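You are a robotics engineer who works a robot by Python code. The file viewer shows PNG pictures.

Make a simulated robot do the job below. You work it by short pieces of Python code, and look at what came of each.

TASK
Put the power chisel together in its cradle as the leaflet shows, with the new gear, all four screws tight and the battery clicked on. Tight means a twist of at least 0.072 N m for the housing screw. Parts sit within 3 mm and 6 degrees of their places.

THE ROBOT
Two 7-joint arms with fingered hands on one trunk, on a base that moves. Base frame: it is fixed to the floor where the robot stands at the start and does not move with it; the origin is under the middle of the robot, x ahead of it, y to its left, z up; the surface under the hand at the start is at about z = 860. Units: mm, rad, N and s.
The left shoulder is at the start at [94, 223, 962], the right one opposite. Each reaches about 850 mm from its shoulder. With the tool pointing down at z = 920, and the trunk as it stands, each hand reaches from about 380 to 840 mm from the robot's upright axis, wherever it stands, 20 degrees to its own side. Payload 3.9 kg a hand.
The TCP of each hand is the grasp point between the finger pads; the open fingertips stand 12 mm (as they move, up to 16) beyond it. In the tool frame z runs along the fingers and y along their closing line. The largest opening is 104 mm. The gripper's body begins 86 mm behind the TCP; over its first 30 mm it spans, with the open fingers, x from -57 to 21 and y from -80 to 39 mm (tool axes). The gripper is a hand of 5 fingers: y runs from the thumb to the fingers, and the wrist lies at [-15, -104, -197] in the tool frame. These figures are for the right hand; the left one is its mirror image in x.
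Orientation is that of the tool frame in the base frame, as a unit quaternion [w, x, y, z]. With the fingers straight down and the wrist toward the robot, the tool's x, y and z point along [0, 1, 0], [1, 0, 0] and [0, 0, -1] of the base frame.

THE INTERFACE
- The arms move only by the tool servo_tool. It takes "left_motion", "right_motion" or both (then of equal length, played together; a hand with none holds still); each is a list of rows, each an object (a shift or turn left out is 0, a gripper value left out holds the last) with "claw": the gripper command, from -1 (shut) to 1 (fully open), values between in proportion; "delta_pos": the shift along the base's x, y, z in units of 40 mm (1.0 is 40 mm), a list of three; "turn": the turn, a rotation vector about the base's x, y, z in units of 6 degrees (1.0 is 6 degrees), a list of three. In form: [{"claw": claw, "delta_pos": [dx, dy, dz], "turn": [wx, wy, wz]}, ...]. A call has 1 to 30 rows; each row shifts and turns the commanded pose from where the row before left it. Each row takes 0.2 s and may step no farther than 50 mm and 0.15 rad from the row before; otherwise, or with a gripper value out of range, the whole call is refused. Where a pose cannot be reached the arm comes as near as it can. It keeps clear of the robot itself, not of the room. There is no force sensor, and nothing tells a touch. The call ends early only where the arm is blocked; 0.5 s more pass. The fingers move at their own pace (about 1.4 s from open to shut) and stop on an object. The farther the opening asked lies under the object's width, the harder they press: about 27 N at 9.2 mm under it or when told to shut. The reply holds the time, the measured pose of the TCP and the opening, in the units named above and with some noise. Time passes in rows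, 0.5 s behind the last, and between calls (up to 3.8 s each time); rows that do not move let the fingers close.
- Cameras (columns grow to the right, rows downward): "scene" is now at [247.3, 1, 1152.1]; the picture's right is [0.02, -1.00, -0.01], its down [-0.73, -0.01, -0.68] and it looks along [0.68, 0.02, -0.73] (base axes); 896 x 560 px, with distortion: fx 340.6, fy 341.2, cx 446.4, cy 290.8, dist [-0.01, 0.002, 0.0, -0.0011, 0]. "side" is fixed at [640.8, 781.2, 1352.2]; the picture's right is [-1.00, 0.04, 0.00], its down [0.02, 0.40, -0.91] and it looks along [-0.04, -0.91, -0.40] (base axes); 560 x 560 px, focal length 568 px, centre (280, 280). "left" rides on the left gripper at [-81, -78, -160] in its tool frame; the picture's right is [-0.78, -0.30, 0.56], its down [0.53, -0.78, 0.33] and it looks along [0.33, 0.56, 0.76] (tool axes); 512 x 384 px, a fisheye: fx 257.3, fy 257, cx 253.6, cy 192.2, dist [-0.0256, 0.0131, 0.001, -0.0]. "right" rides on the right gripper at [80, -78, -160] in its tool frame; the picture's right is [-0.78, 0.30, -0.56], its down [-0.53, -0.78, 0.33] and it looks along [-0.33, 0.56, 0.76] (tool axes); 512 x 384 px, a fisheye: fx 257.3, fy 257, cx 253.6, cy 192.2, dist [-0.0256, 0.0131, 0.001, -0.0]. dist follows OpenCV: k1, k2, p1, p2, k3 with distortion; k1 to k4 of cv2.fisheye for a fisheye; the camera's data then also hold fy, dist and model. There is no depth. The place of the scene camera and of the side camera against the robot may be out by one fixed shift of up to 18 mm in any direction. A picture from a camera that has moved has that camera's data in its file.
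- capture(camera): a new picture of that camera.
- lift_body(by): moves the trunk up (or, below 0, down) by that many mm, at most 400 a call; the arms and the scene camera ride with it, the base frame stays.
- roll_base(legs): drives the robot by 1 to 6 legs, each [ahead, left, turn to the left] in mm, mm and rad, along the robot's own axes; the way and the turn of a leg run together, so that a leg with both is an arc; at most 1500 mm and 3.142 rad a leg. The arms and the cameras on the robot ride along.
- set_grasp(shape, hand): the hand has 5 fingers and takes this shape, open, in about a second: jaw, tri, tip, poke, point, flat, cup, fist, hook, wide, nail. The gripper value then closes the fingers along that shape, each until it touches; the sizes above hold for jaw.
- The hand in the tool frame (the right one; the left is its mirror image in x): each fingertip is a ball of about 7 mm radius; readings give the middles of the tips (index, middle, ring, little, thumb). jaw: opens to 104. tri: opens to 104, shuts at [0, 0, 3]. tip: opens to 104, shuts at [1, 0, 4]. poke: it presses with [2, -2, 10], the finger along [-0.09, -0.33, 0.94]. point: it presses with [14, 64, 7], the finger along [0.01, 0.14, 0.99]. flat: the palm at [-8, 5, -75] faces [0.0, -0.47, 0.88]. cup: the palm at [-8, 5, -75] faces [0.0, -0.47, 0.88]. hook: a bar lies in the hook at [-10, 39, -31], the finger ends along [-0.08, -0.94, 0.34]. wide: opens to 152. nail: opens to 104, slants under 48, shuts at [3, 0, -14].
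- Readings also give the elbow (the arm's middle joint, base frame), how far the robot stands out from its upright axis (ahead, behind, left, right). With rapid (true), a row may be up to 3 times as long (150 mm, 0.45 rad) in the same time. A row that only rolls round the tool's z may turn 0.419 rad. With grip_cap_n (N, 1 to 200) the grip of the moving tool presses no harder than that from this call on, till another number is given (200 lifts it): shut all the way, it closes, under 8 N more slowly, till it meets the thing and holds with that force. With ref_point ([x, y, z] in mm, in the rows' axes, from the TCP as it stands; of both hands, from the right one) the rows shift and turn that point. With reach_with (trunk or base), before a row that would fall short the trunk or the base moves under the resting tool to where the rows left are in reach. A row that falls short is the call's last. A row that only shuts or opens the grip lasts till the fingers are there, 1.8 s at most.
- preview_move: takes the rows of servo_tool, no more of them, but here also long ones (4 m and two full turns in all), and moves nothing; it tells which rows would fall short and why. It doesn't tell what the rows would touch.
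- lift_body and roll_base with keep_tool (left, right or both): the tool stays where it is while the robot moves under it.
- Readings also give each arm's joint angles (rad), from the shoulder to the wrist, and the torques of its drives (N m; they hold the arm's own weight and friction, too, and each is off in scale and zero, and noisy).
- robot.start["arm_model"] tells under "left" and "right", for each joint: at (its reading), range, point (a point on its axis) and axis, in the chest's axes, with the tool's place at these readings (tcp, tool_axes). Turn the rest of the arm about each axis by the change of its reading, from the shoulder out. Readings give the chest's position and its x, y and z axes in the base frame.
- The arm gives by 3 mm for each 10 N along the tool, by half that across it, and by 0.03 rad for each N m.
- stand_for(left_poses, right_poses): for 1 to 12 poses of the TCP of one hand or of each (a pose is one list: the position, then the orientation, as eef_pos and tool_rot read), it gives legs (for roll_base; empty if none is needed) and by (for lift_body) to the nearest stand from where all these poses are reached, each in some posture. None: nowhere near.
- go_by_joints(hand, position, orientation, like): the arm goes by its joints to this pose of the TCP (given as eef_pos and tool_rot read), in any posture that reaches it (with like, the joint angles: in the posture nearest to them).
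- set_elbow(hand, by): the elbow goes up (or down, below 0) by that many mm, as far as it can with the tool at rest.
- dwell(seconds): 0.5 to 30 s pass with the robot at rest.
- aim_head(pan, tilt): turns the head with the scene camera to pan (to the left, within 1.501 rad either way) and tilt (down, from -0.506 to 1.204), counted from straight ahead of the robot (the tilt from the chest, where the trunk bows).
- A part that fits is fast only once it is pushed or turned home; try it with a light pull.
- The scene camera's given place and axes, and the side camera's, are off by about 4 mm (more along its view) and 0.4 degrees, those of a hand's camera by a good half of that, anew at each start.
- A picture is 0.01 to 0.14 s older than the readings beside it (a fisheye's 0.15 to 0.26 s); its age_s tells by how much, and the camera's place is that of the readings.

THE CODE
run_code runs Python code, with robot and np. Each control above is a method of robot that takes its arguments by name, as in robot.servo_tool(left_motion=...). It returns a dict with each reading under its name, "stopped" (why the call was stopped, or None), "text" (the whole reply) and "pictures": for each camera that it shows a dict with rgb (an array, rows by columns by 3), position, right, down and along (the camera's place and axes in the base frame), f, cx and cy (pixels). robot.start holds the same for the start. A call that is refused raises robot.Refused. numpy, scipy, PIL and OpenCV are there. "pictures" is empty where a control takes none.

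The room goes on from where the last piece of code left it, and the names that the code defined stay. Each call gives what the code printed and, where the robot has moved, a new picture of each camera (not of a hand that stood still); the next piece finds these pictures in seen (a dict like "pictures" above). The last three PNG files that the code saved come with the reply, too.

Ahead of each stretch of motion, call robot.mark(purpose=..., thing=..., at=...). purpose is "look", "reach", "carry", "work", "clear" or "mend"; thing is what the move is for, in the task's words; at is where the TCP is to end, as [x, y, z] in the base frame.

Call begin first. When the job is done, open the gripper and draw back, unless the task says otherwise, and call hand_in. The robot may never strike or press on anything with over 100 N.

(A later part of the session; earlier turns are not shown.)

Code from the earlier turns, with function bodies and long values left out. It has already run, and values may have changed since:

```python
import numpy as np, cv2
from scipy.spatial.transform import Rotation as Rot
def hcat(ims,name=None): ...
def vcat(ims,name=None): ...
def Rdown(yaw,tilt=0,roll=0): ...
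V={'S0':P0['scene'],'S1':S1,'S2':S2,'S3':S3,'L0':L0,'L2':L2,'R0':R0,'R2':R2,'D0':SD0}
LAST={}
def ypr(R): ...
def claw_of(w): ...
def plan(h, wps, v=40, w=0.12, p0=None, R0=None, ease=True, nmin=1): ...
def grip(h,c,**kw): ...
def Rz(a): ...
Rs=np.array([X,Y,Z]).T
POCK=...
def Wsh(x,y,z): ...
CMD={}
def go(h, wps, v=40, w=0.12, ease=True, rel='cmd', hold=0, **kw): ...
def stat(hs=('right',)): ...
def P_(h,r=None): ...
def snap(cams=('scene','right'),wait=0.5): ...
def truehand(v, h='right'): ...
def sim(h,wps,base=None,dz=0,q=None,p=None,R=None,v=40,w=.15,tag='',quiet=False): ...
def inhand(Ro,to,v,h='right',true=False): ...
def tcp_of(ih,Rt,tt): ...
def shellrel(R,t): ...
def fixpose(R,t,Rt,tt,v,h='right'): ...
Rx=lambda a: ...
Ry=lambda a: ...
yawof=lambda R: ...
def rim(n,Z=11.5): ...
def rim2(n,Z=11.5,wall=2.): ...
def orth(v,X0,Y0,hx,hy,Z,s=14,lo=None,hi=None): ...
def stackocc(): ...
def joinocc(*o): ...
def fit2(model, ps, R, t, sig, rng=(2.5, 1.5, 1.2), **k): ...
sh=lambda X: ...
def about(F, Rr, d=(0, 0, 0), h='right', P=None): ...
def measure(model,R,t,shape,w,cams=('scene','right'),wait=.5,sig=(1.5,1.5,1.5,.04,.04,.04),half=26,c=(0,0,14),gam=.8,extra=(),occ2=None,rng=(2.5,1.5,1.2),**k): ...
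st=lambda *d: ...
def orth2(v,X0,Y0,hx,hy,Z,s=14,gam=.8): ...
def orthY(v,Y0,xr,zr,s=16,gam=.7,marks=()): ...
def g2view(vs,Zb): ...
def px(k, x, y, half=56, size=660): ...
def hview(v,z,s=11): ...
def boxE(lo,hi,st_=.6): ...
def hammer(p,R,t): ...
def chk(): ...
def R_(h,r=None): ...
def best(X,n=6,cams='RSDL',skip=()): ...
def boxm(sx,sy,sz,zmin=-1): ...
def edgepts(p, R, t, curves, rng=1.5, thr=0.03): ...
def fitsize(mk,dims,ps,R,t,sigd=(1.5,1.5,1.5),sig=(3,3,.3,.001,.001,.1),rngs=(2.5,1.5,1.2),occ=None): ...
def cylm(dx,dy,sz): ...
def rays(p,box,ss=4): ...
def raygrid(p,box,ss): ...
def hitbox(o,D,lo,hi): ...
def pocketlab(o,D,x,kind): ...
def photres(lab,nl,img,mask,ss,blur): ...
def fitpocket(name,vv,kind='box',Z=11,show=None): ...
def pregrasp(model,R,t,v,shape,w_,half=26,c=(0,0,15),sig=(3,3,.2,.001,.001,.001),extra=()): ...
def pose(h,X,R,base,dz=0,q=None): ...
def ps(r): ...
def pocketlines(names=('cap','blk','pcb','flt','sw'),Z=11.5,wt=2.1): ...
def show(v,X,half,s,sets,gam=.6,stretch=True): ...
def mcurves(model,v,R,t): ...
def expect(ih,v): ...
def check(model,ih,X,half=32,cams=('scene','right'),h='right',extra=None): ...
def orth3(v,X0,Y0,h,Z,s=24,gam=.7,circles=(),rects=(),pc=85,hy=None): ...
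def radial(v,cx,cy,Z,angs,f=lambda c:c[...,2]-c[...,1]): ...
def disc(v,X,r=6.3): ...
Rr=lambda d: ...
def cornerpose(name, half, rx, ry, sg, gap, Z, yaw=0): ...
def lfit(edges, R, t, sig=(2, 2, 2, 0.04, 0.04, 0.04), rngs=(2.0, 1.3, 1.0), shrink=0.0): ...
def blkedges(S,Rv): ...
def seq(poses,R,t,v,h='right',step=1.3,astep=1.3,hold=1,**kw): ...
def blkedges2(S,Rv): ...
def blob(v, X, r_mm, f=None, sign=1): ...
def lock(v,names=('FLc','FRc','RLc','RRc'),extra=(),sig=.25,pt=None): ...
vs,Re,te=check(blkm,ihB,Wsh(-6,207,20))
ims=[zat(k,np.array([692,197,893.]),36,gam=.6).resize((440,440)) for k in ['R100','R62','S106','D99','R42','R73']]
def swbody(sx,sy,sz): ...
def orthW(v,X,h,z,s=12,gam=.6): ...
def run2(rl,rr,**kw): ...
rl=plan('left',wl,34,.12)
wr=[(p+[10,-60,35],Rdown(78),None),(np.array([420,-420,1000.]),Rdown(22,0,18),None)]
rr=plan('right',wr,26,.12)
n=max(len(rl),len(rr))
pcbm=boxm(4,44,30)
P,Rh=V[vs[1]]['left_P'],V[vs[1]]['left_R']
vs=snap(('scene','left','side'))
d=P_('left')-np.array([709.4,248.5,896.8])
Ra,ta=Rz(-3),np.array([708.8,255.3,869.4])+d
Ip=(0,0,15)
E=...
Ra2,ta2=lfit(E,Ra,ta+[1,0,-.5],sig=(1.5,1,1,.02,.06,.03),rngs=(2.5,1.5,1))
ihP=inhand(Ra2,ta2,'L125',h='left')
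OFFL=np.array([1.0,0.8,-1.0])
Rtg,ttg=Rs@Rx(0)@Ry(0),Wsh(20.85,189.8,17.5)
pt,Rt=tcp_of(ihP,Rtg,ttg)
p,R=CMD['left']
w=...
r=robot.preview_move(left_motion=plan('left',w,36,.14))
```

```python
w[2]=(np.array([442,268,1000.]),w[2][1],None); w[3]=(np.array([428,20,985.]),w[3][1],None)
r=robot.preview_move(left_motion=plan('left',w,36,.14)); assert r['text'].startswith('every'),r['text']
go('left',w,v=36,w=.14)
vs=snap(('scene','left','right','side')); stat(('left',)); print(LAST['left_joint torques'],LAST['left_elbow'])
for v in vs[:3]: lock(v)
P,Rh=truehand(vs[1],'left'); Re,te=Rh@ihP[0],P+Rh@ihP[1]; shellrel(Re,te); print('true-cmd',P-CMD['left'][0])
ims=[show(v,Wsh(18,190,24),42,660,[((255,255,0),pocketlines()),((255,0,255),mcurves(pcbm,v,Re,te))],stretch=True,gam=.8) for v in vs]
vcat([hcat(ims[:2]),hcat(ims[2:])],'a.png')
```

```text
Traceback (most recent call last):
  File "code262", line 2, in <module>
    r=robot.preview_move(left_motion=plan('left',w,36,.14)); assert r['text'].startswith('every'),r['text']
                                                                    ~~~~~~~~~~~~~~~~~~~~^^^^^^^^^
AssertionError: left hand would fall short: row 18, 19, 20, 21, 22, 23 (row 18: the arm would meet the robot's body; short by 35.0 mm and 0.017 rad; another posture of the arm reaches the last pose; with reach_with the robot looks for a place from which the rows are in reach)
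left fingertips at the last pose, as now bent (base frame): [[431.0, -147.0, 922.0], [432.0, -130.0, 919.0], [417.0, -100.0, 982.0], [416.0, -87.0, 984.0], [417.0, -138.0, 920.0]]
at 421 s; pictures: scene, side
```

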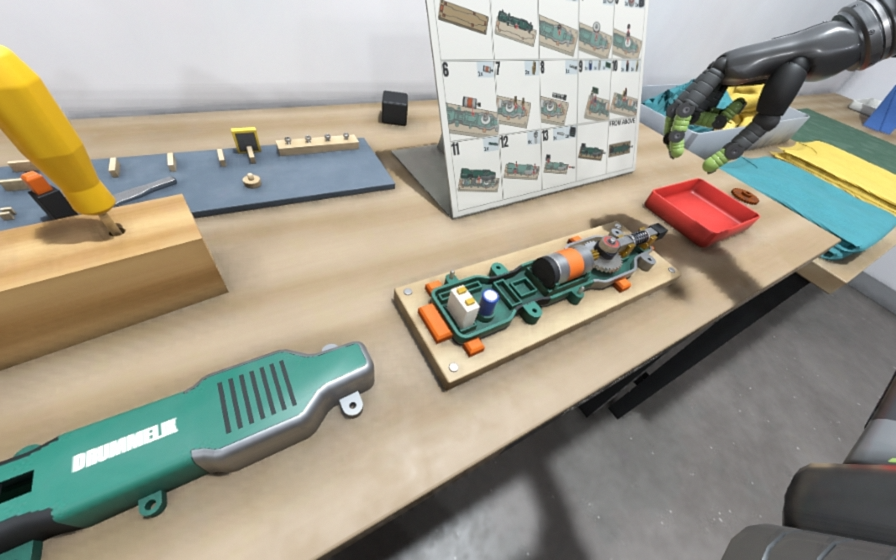

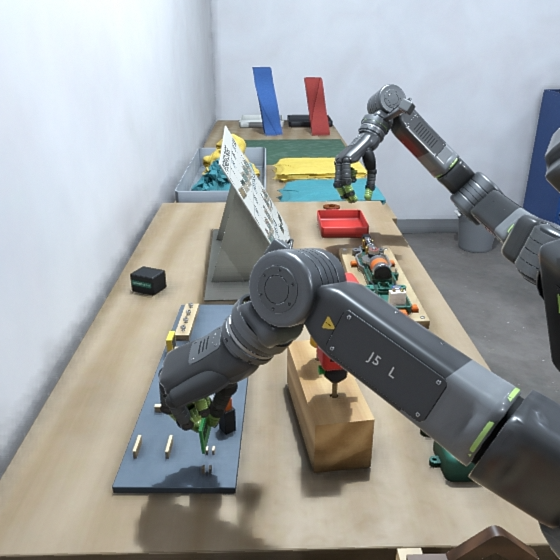

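```python
w=[(np.array([690,305,985.]),CMD['left'][1],None),(np.array([570,335,995.]),Rdown(-5,4,-14),None),(np.array([448,262,980.]),Rdown(-10,10,-16),None),(np.array([446,20,968.]),Rdown(-6,12,-14),None),(pt-OFFL+[4,4,34],Rot.from_rotvec([0,np.radians(3),0]).as_matrix()@Rt,None),(pt-OFFL+[0,0,14],Rt,None),(pt-OFFL,Rt,None)]
sim('left',w)
r=robot.preview_move(left_motion=plan('left',w,36,.14)); assert r['text'].startswith('every'),r['text']
go('left',w,v=36,w=.14)
vs=snap(('scene','left','right','side')); stat(('left',)); print(LAST['left_joint torques'],LAST['left_elbow'])
for v in vs[:3]: lock(v)
P,Rh=truehand(vs[1],'left'); Re,te=Rh@ihP[0],P+Rh@ihP[1]; shellrel(Re,te); print('true-cmd',P-CMD['left'][0])
ims=[show(v,Wsh(18,190,24),42,660,[((255,255,0),pocketlines()),((255,0,255),mcurves(pcbm,v,Re,te))],stretch=True,gam=.8) for v in vs]
vcat([hcat(ims[:2]),hcat(ims[2:])],'a.png')
```

```text
rows 20 ikerr 0.000 margin (0.15, 2, 19) {'rdrv': (29, 'tips', 9), 'block': (43, 'tips', 10), 'ydrv': (54, 'tips', 11)} q [ 2.48 -0.25 -1.55  1.63  1.44 -1.47  2.02] elbow [ 375.  209. 1148.]
rows 23 err [2.88 2.36 0.97] [-0.12 -0.14  0.03] meas-cmd [2.88 2.36 0.97] [-0.12 -0.14  0.03]
views ['S126', 'L126', 'R126', 'D126']
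left t 426.7 [ 428.38 -134.75  925.49] ypr [  1.3   -2.69 -11.91] open 0.0 q [ 2.54 -0.23 -1.58  1.66  1.49 -1.42  2.04] m-c [2.79 2.26 1.35]
[11.81, 9.07, 5.68, -4.85, -0.72, -0.06, -0.14] [367.9, 215.5, 1156.0]
S126 5 holes; px before [ 0.6 -0.1  0.2 -0.1  0.8 -0.3  0.7  0.1  0.4 -0.4] after [ 0.1  0.  -0.2  0.1  0.3 -0.1  0.1  0.2 -0.1 -0.2]
L126 4 holes; px before [1.7 0.5 2.  0.4 0.8 1.4 1.6 0.6] after [ 0.1  0.2  0.  -0.1  0.   0.2 -0.1 -0.1]
R126 5 holes; px before [ 0.5 -0.1 -0.2  1.  -0.2  0.7  0.5  0.4  0.3  0.5] after [ 0.1 -0.3 -0.   0.3 -0.1 -0.2  0.2  0.1 -0.   0.1]
shell xyz [ 22.02 190.14  18.66] rot xyz deg [-0.09  0.01 -0.04]
true-cmd [2.18 1.16 0.17]
at 427 s; pictures: scene, left, side, a.png
```

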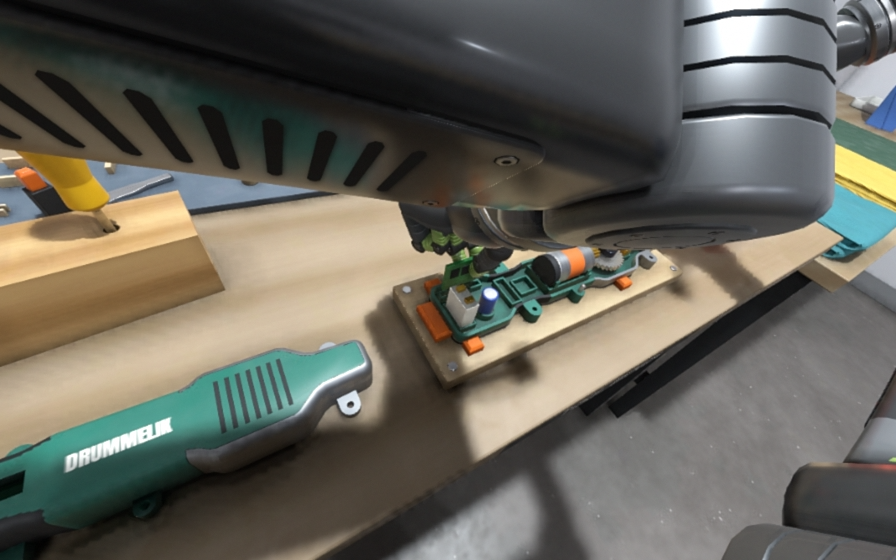

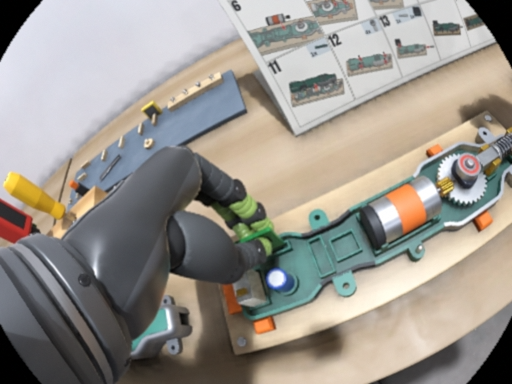

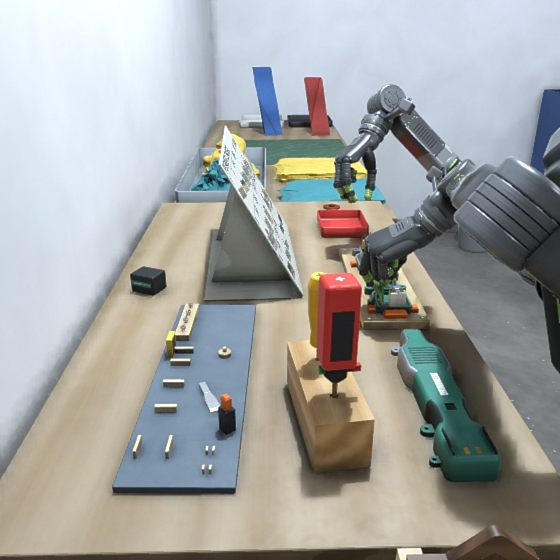

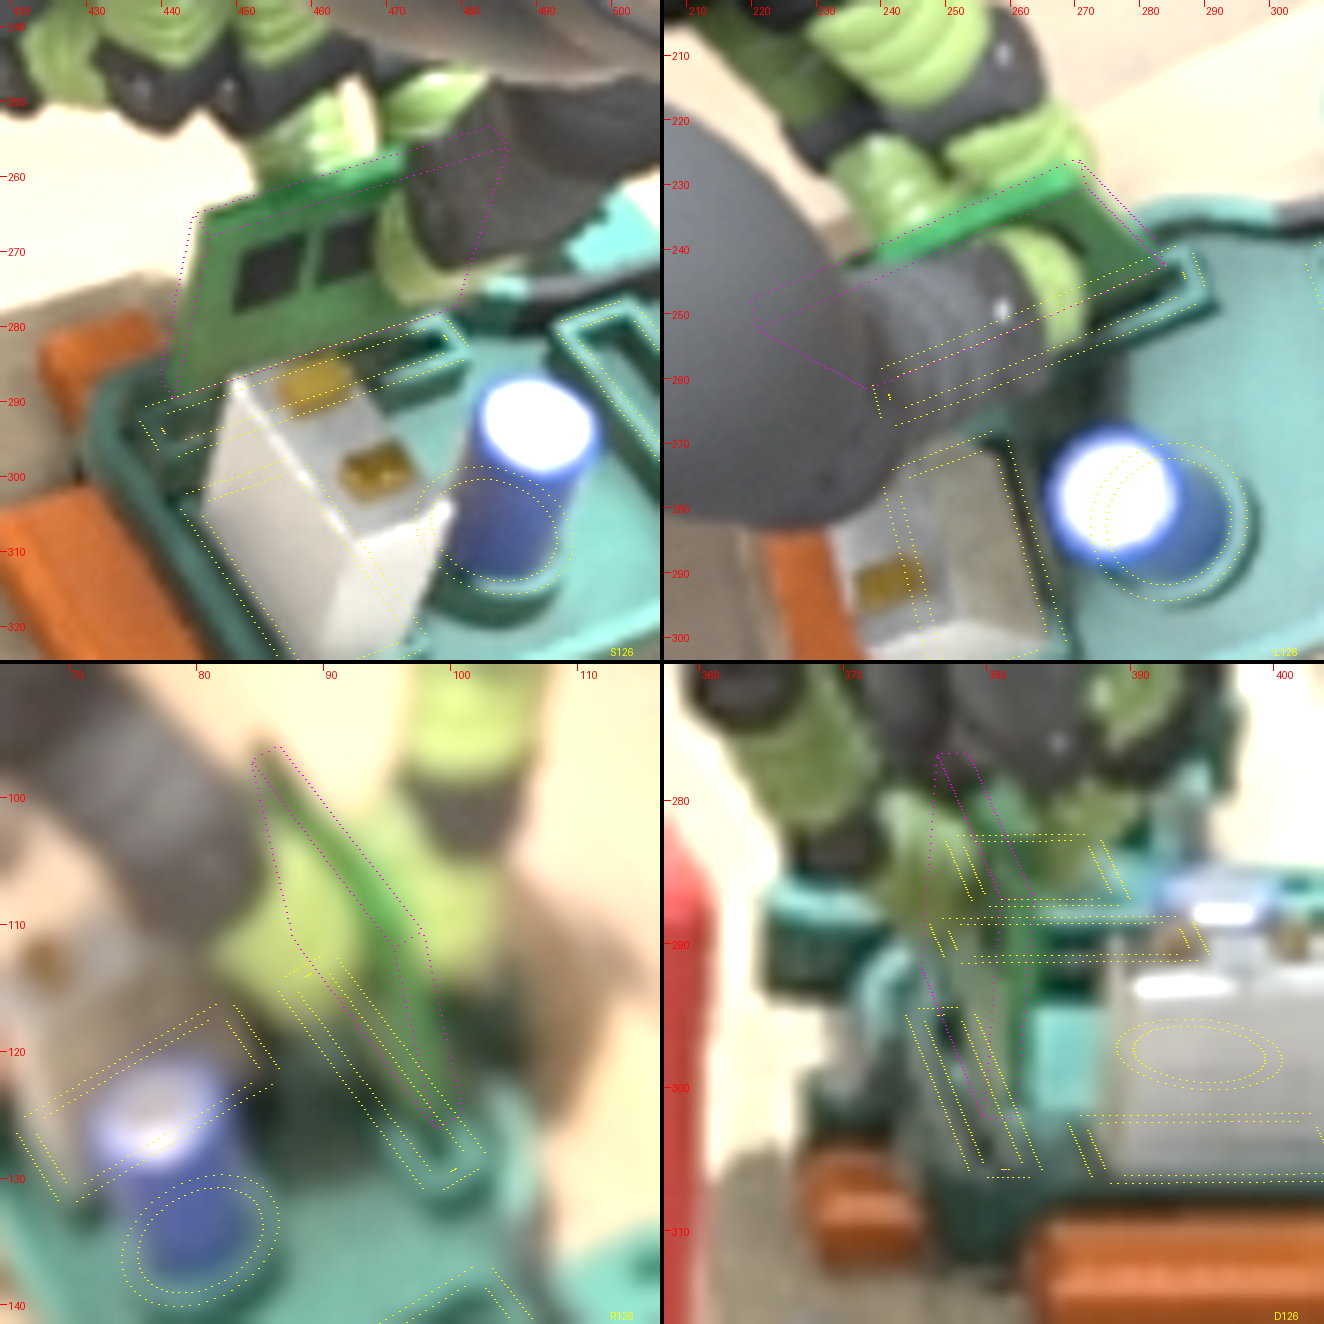

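```python
t2,L2,H2=1.9,21.7,30.3; G=(-.7,1,-.5)
def pcbedges(S,L,Rv=None,low=1):
    E=[(S,(t2,L2,14),(t2,L2,29),Ip,(-1,0,-1)),(S,(t2,14,H2),(t2,21,H2),(0,0,H2),(-1,0,-1)),(S,(-t2,-6,H2),(-t2,20,H2),(0,0,H2),(0,1,0)),
       (L,(-t2,-20,H2),(-t2,-12,H2),(0,0,H2),(0,1,0)),(L,(t2,-20,H2),(t2,5,H2),(0,0,H2),(-1,0,0)),(L,(t2,-L2,9),(t2,-L2,28),Ip,(-1,0,0)),(L,(-1.5,-L2,H2),(1.5,-L2,H2),(0,0,H2),(-1,1,0))]
    if low: E+=[(S,(-t2,13,0),(-t2,21,0),Ip,G),(S,(-t2,-16,0),(-t2,-7,0),Ip,G),(L,(-t2,-21,0),(-t2,-12,0),Ip,G),(S,(t2,L2,1),(t2,L2,8),Ip,G)]
    if Rv: E+=[(Rv,(t2,10,H2),(t2,21,H2),(0,0,H2),-1),(Rv,(-t2,12,H2),(-t2,21,H2),(0,0,H2),-1)]
    return E
Rm,tm=lfit(pcbedges('S126','L126','R126'),Re,te,sig=(1.5,1.5,1.5,.03,.04,.03))
print('corners',[sh(tm+Rm@[0,j*22,0]).round(1) for j in(1,-1)])
hcat([show(v,Wsh(19,190,26),34,660,[((255,255,0),pocketlines(['pcb'])),((255,0,255),mcurves(pcbm,v,Rm,tm))],stretch=False,gam=.6) for v in vs[:2]],'a.png')
```

```text
lfit n 29 res px [-0.3 -0.1 -0.  -0.2 -0.2 -0.2 -0.   0.6 -0.1 -0.2 -0.2 -0.2  0.1 -0.1 -0.  -0.2 -0.1  0.  -0.1  0.1 -0.1 -0.   0.   0.1  0.2  0.   0.2 -0.2 -0.3] sd [0.19 0.36 0.32 0.75 0.32 0.54]
shell xyz [ 20.31 191.27  20.5 ] rot xyz deg [1.34 1.88 2.23]
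corners [array([ 19.5, 213.2,  21. ]), array([ 21.2, 169.3,  20. ])]
at 427 s; pictures: a.png
```

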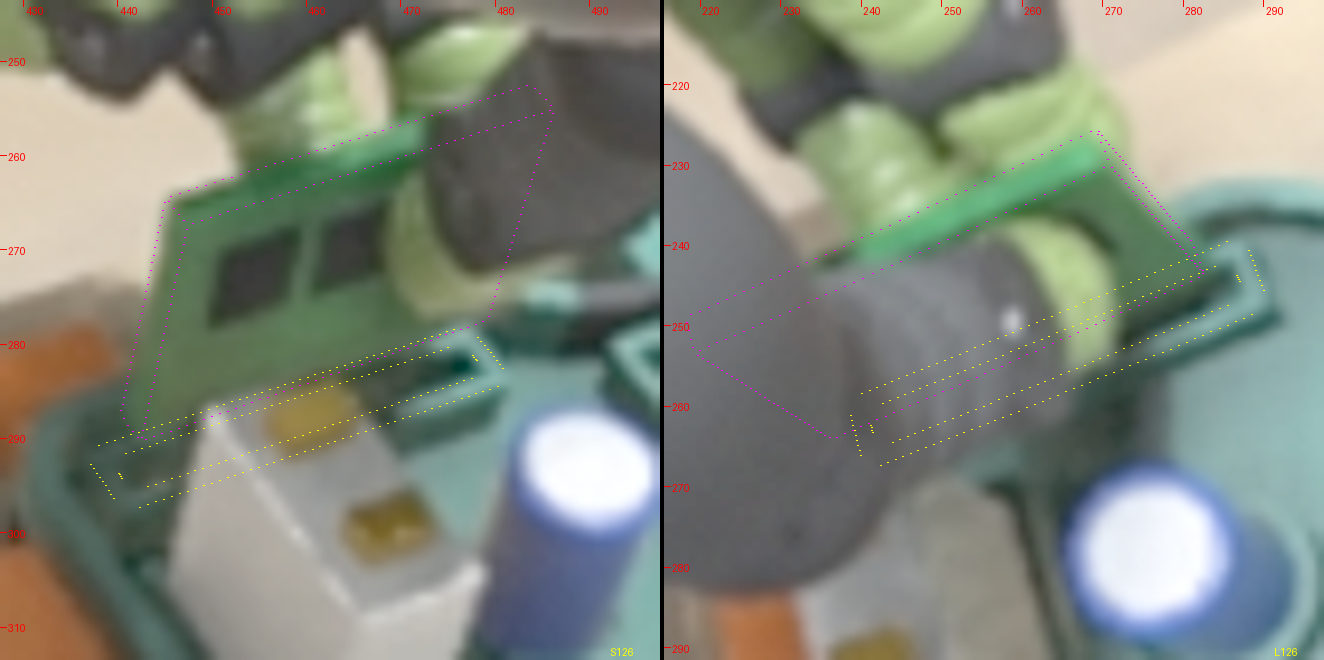

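```python
Rm2=Rs@Rz(1.7)@Rx(0.8)@Ry(1.3); tm2=Wsh(20.6,191.0,19.9)
ihP=inhand(Rm2,tm2,'L126',h='left',true=True)
def pcbpose(rx,gap,Z,X=20.85,yaw=0,ry=0):
    R=Rs@Rz(yaw)@Rx(rx)@Ry(ry); return R,Wsh(X,189.8-22.35+gap,Z)-R@np.array([0,-22,0])
Rtg,ttg=pcbpose(5,1.4,13.5)
p1,R1=fixpose(Rm2,tm2,Rtg,ttg,'L126','left'); print(p1-CMD['left'][0],ypr(R1))
r=robot.preview_move(left_motion=plan('left',[(p1,R1,None),(p1+[0,-1,-9],R1,None)],5,.04)); assert r['text'].startswith('every'),r['text']
seq([(Rtg,ttg)],Rm2,tm2,'L126',h='left',step=1.6,astep=1.5)
vs=snap(('scene','left','right'))
for v in vs: lock(v)
P,Rh=truehand(vs[1],'left'); Re,te=Rh@ihP[0],P+Rh@ihP[1]; shellrel(Re,te); print('true-cmd',P-CMD['left'][0],LAST['left_joint torques'])
Rm,tm=lfit(pcbedges(*vs),Re,te,sig=(1.5,1.5,1.,.02,.03,.02))
print('corners',[sh(tm+Rm@[0,j*22,0]).round(1) for j in(1,-1)])
vcat([hcat([show(v,Wsh(19,190,22),34,660,[((255,255,0),pocketlines(['pcb'])),((255,0,255),mcurves(pcbm,v,Rm,tm))],stretch=False,gam=.6) for v in vs[:2]]),
 hcat([orth3(v,20.85,172,9,13,s=24,rects=[POCK['pcb']+((255,255,0),)],pc=97) for v in vs])],'a.png')
```

```text
[-0.6  -2.18 -5.05] [-0.75 -3.96 -7.55]
rows 4
views ['S127', 'L127', 'R127']
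S127 4 holes; px before [ 0.7 -0.5  0.3 -0.2  0.3 -0.4  0.4 -0.4] after [ 0.2 -0.1 -0.1  0.1 -0.1 -0.  -0.  -0. ]
L127 4 holes; px before [ 0.2  0.9 -1.5  0.7  0.4  0.8 -0.1  0.6] after [ 0.7  0.3 -0.9 -0.2  0.1  0.2  0.3 -0.2]
R127 6 holes; px before [ 0.6  0.5  0.5 -0.5 -0.1  1.  -0.1  0.6  0.5  0.4  0.4  0.5] after [ 0.1  0.4  0.1 -0.8 -0.   0.3 -0.2 -0.1  0.2  0.1 -0.1  0.1]
shell xyz [ 20.06 191.03  14.11] rot xyz deg [5.28 0.29 0.11]
true-cmd [ 1.54  1.31 -1.18] [11.36, 9.07, 5.15, -5.03, -0.8, -0.07, -0.09]
lfit n 31 res px [-0.2  0.2 -0.4  0.2 -0.3  0.5  0.1  0.3  0.5  0.  -0.2 -0.2 -0.2  0.7  0.2  0.  -0.4 -0.6 -0.1  0.2  0.3  0.4 -0.6 -0.6 -0.   0.2  0.   0.1  0.3 -0.1 -0.3] sd [0.21 0.51 0.37 1.07 0.41 0.76]
shell xyz [ 19.93 192.48  14.02] rot xyz deg [7.3  1.12 2.13]
corners [array([ 19.1, 214.3,  16.8]), array([ 20.7, 170.7,  11.2])]
at 428 s; pictures: scene, left, side, a.png
```

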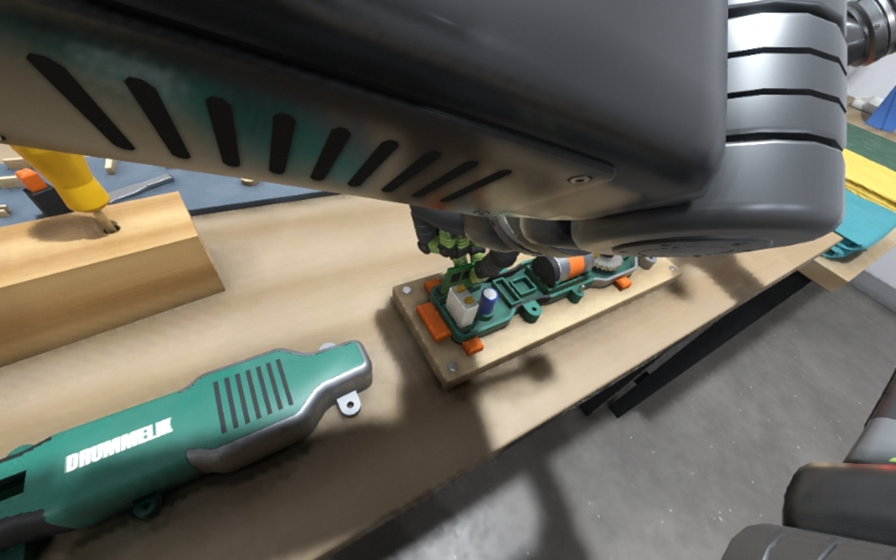

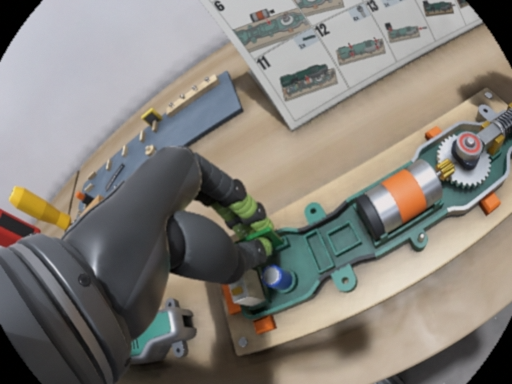

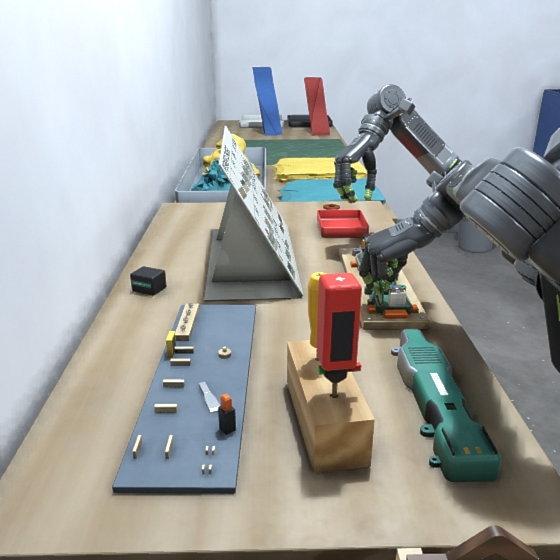

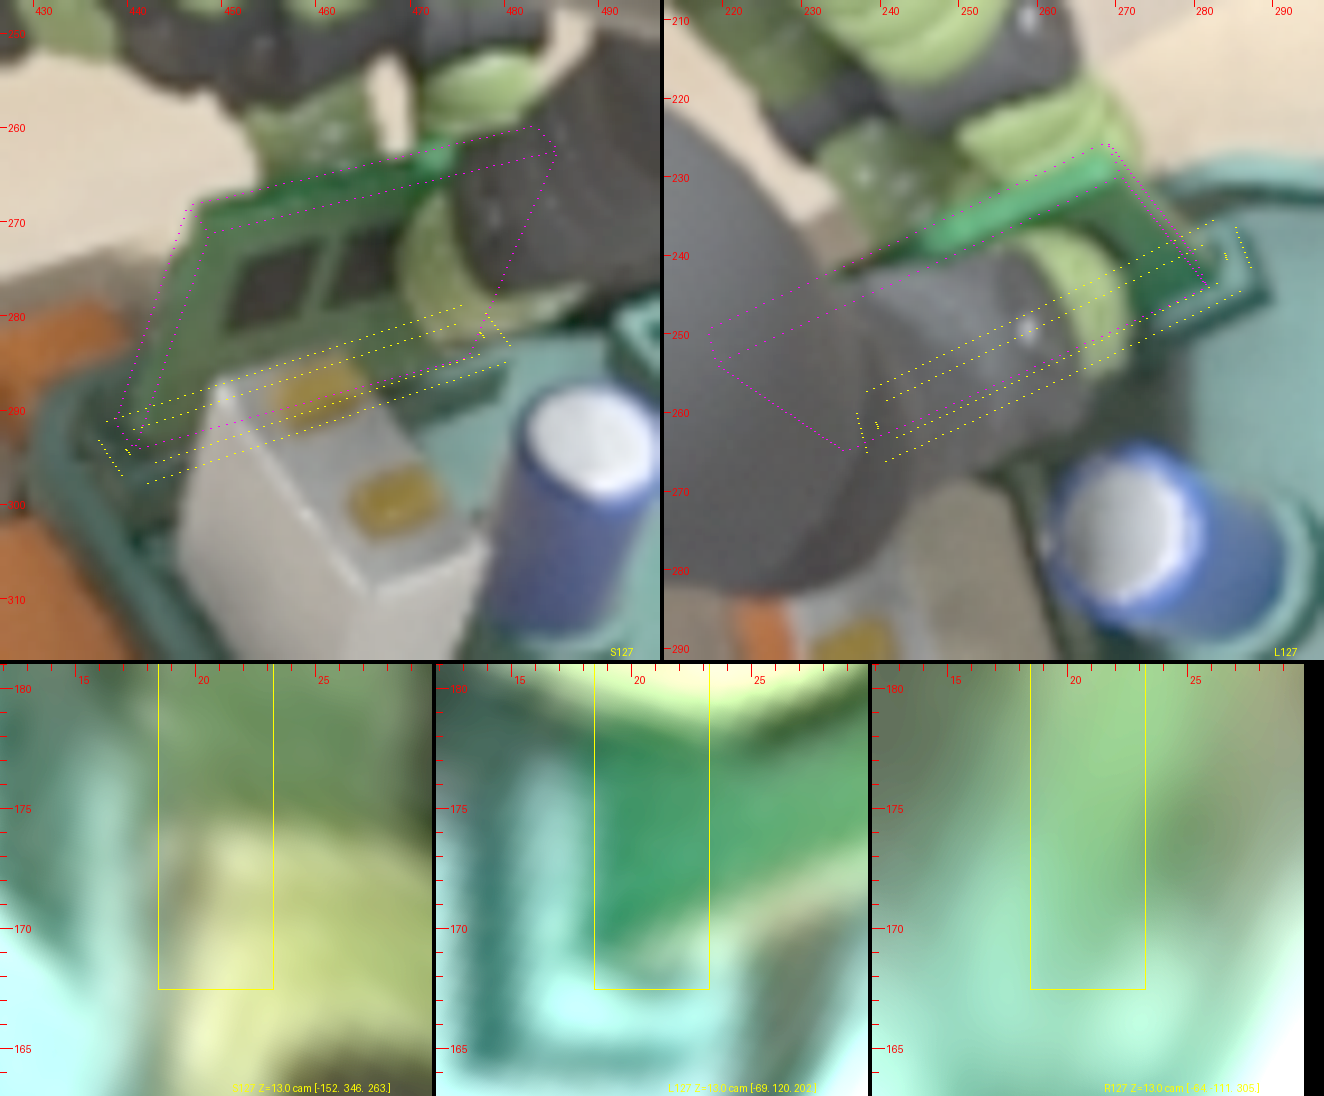

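```python
USE=['sRN','sRF']
for v in ['L126','L127','S126','S127']: lock(v)
for k in (126,127): P,Rh=truehand('L%d'%k,'left'); print(sh(P).round(2),sh(V['L%d'%k]['left_P']).round(2))
print(sh(CMD['left'][0]))
rc=[POCK['pcb']+((255,255,0),)]
vcat([hcat([orth3(v,20.85,173,9,11.5,s=24,rects=rc,pc=97) for v in ('L126','L127','S127')]),hcat([orth3(v,20.85,208,9,11.5,s=24,rects=rc,pc=70) for v in ('S124','S126','S127')])],'a.png')
Rm,tm=lfit(pcbedges('S127','L127','R127',low=0),Re,te,sig=(1.5,1.5,1.,.015,.02,.02))
print('corners',[sh(tm+Rm@[0,j*22,0]).round(1) for j in(1,-1)])
```

```text
L126 3 holes; px before [1.7 0.5 0.8 1.4 1.6 0.6] after [ 0.1  0.1  0.   0.2 -0.1 -0.2]
L127 3 holes; px before [ 0.2  0.9  0.4  0.8 -0.1  0.6] after [ 0.1  0.1  0.1  0.1 -0.2 -0.2]
S126 4 holes; px before [ 0.6 -0.1  0.2 -0.1  0.7  0.1  0.4 -0.4] after [ 0.2  0.  -0.2  0.1  0.1  0.2 -0.1 -0.3]
S127 3 holes; px before [ 0.7 -0.5  0.3 -0.2  0.4 -0.4] after [ 0.2 -0.1 -0.1  0.1 -0.  -0. ]
[ 21.84 184.12  46.31] [ 22.51 185.17  47.49]
[ 20.49 181.62  39.81] [ 21.2  181.44  39.82]
[ 19.2  180.68  41.09]
lfit n 25 res px [-0.2  0.3 -0.3  0.2 -0.5  0.3  0.   0.2  0.5 -0.1 -0.2 -0.1 -0.1  0.6  0.1 -0.2 -0.3 -0.5 -0.2  0.3  0.3  0.1  0.2 -0.  -0.2] sd [0.52 0.63 0.44 1.29 1.12 0.81]
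shell xyz [ 20.03 192.47  13.65] rot xyz deg [7.86 1.06 1.82]
corners [array([ 19.4, 214.3,  16.7]), array([ 20.7, 170.7,  10.6])]
at 428 s; pictures: a.png
```

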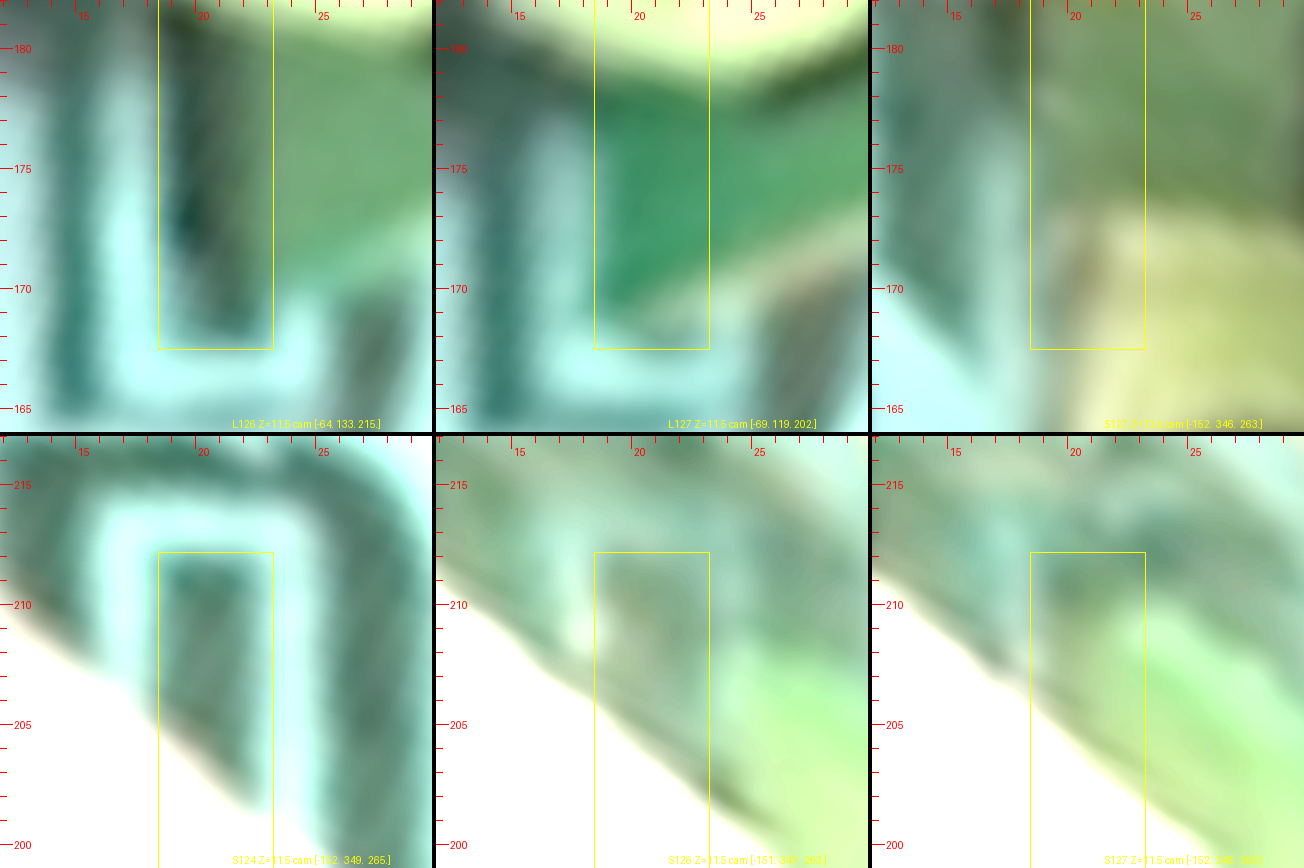

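```python
Rm=Rs@Rz(1.1)@Rx(5.5)@Ry(0.5); tm=Wsh(20.1,168.9,12.0)-Rm@np.array([0,-22,0])
ihP=inhand(Rm,tm,'L127',h='left',true=True)
seq([pcbpose(5.5,1.4,12.2),pcbpose(5.5,1.4,12.15),pcbpose(5.5,1.3,9.8),pcbpose(5.5,-0.1,9.5)],Rm,tm,'L127',h='left',step=1.0,astep=1.2)
vs=snap(('scene','left','right'))
for v in vs: lock(v)
P,Rh=truehand(vs[1],'left'); Re,te=Rh@ihP[0],P+Rh@ihP[1]; shellrel(Re,te); print('true-cmd',P-CMD['left'][0],LAST['left_joint torques'])
print('corners',[sh(te+Re@[0,j*22,0]).round(1) for j in(1,-1)])
vcat([hcat([show(v,Wsh(19,190,22),34,660,[((255,255,0),pocketlines(['pcb'])),((255,0,255),mcurves(pcbm,v,Re,te))],stretch=False,gam=.6) for v in vs[:2]]),
 hcat([orth3(vs[1],20.85,173,9,11.5,s=24,rects=rc,pc=97),orth3(vs[0],20.85,208,9,11.5,s=24,rects=rc,pc=70),orth3(vs[2],20.85,173,9,11.5,s=24,rects=rc,pc=97)])],'a.png')
```

```text
rows 8
views ['S128', 'L128', 'R128']
S128 3 holes; px before [ 0.6 -0.1  0.3  0.1  0.3 -0.3] after [ 0.1  0.  -0.   0.2 -0.  -0.2]
L128 3 holes; px before [ 0.5 -0.2  0.2  0.5  0.3  0.1] after [ 0.1  0.   0.   0.1 -0.1 -0.1]
R128 5 holes; px before [ 0.7  0.7 -0.2  1.  -0.2  0.7  0.5  0.4  0.3  0.5] after [ 0.2  0.2 -0.1  0.3 -0.1 -0.1  0.1 -0.2 -0.  -0.1]
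shell xyz [ 20.98 188.99  12.13] rot xyz deg [ 5.04 -0.13 -0.17]
true-cmd [ 1.35  0.87 -0.68] [10.93, 7.63, 4.4, -3.9, -0.44, -0.01, -0.16]
corners [array([ 21. , 210.9,  14.1]), array([ 20.9, 167.1,  10.2])]
at 431 s; pictures: scene, side, a.png
```

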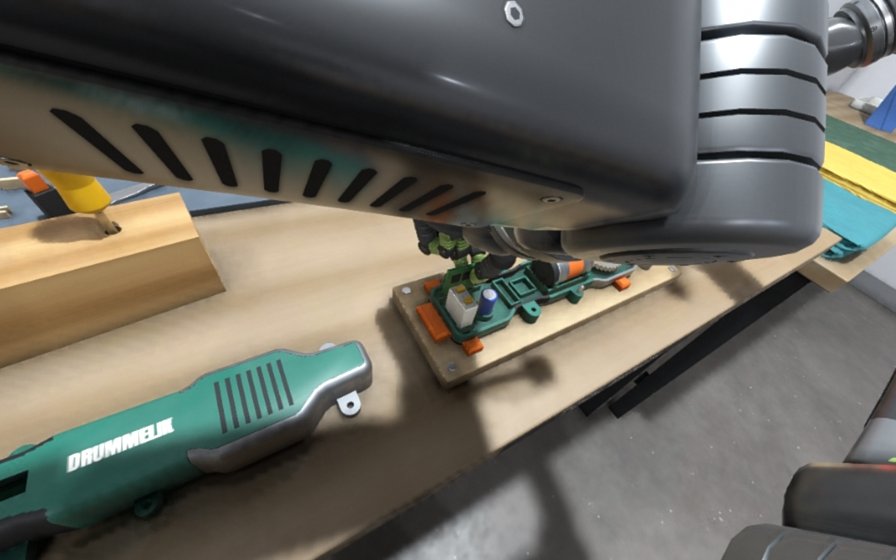

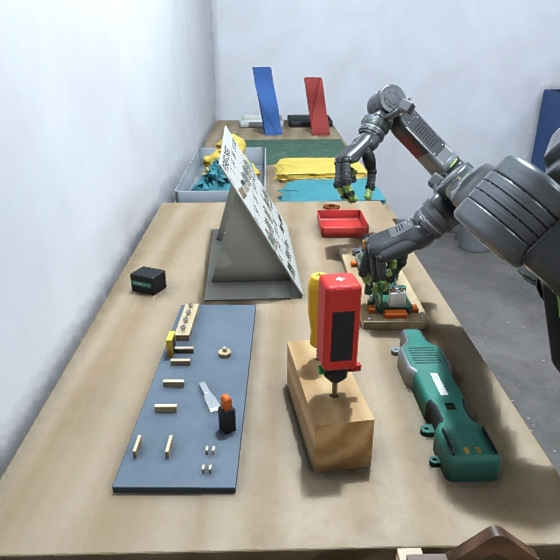

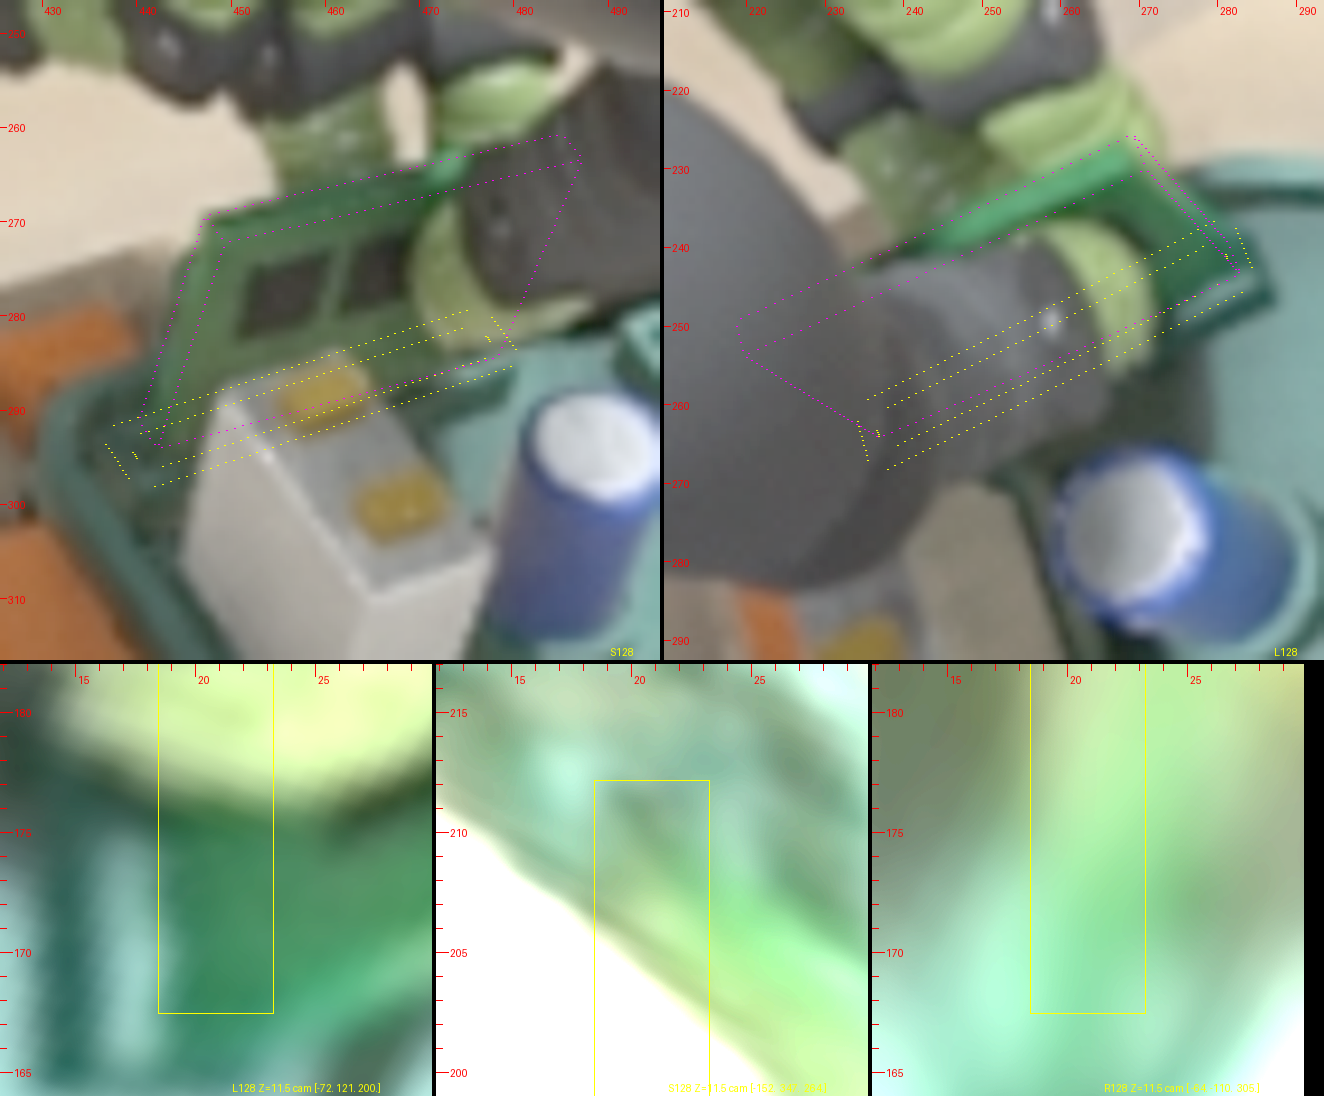

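```python
Rm,tm=lfit(pcbedges('S128','L128','R128',low=0)+[('S128',(t2,L2,1),(t2,L2,10),Ip,G),('L128',(-t2,-L2,1),(-t2,-L2,26),(-t2,0,15),(0,-1,0))],Rs@Rx(3),Wsh(21,187.8,12.6),sig=(.7,1.5,.7,.03,.02,.015))
print('corners',[sh(tm+Rm@[0,j*22,0]).round(1) for j in(1,-1)])
vcat([hcat([show(v,Wsh(19,190,22),34,660,[((255,255,0),pocketlines(['pcb'])),((255,0,255),mcurves(pcbm,v,Rm,tm))],stretch=False,gam=.6) for v in vs[:2]]),
 hcat([orth3(v,20.85,169,9,11.5,s=24,rects=rc,pc=97) for v in ('L126','L127','L128')])],'a.png')
```

```text
lfit n 27 res px [ 0.6  0.7 -0.1  0.2 -0.3  0.1  0.4  0.1 -0.1 -0.4 -0.4  0.6  0.8  0.1 -0.1 -0.2  0.1 -0.2 -0.   0.1 -0.  -0.1  0.4  0.1 -0.  -0.1  0. ] sd [0.37 0.38 0.41 0.72 0.83 0.61]
shell xyz [ 21.66 187.96  12.03] rot xyz deg [ 1.88 -0.66 -1.09]
corners [array([ 22.1, 209.9,  12.8]), array([ 21.2, 166. ,  11.3])]
at 431 s; pictures: a.png
```

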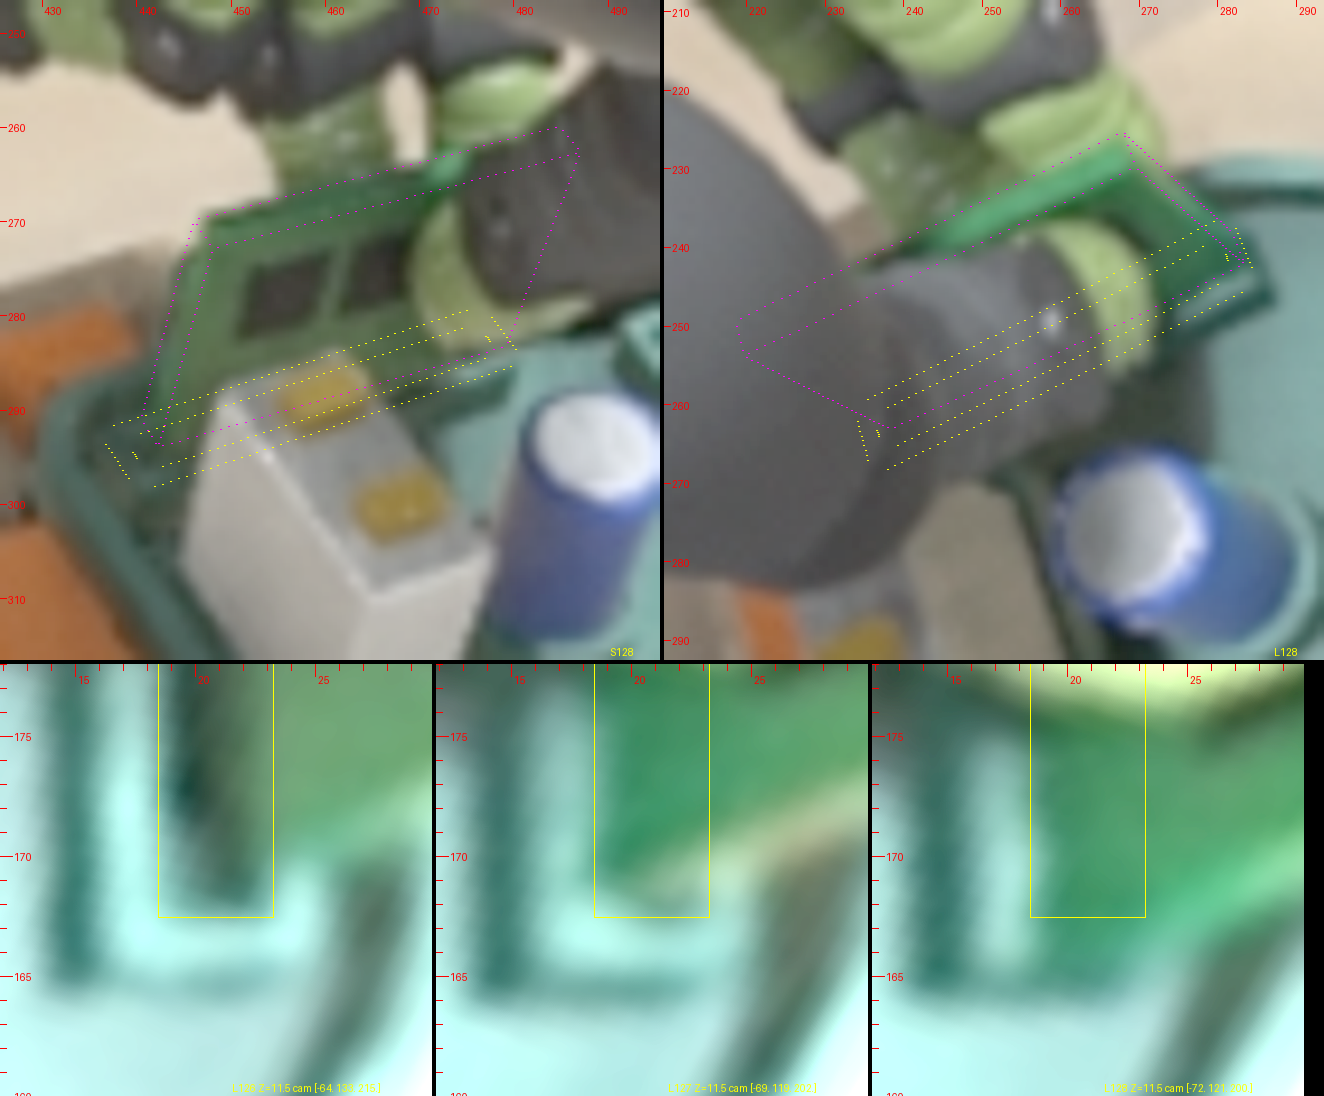

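```python
seq([pcbpose(5.5,0.6,12.6,X=20.85,yaw=0.2),pcbpose(6,2.8,12.4,X=20.65,yaw=0.4),pcbpose(6,2.8,12.35,X=20.65,yaw=0.4),pcbpose(6,2.8,10.0,X=20.65,yaw=0.4)],Re,te,'L128',h='left',step=1.2,astep=1.2)
def pcheck():
    vs=snap(('scene','left','right'))
    for v in vs: lock(v)
    P,Rh=truehand(vs[1],'left'); Re,te=Rh@ihP[0],P+Rh@ihP[1]; shellrel(Re,te); print('true-cmd',P-CMD['left'][0],LAST['left_joint torques'])
    print('corners',[sh(te+Re@[0,j*22,0]).round(1) for j in(1,-1)])
    vcat([hcat([show(v,Wsh(19,190,22),34,660,[((255,255,0),pocketlines(['pcb'])),((255,0,255),mcurves(pcbm,v,Re,te))],stretch=False,gam=.6) for v in vs[:2]]),
     hcat([orth3(vs[1],20.85,171,9,11.5,s=24,rects=rc,pc=97),orth3(vs[0],20.85,208,9,11.5,s=24,rects=rc,pc=70),orth3(vs[2],20.85,171,9,11.5,s=24,rects=rc,pc=97)])],'a.png'); return vs,Re,te
vs,Re,te=pcheck()
```

```text
rows 8
views ['S129', 'L129', 'R129']
S129 3 holes; px before [ 0.7 -0.5  0.3  0.1  0.3 -0.4] after [ 0.2 -0.2 -0.   0.3 -0.1 -0.1]
L129 3 holes; px before [-1.6 -0.  -0.4 -0.7 -1.1 -1.1] after [-0.   0.2 -0.   0.1  0.  -0.2]
R129 5 holes; px before [ 0.9  0.6 -0.2  1.  -0.1  0.7  0.5  0.4  0.3  0.5] after [ 0.3  0.1 -0.1  0.3 -0.1 -0.2  0.1 -0.1 -0.1 -0.1]
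shell xyz [ 20.95 192.72  13.18] rot xyz deg [ 6.51 -0.01  0.11]
true-cmd [1.76 1.23 0.12] [12.24, 8.83, 5.19, -4.38, -0.77, -0.01, -0.13]
corners [array([ 20.9, 214.6,  15.7]), array([ 21. , 170.9,  10.7])]
at 433 s; pictures: scene, left, side, a.png
```

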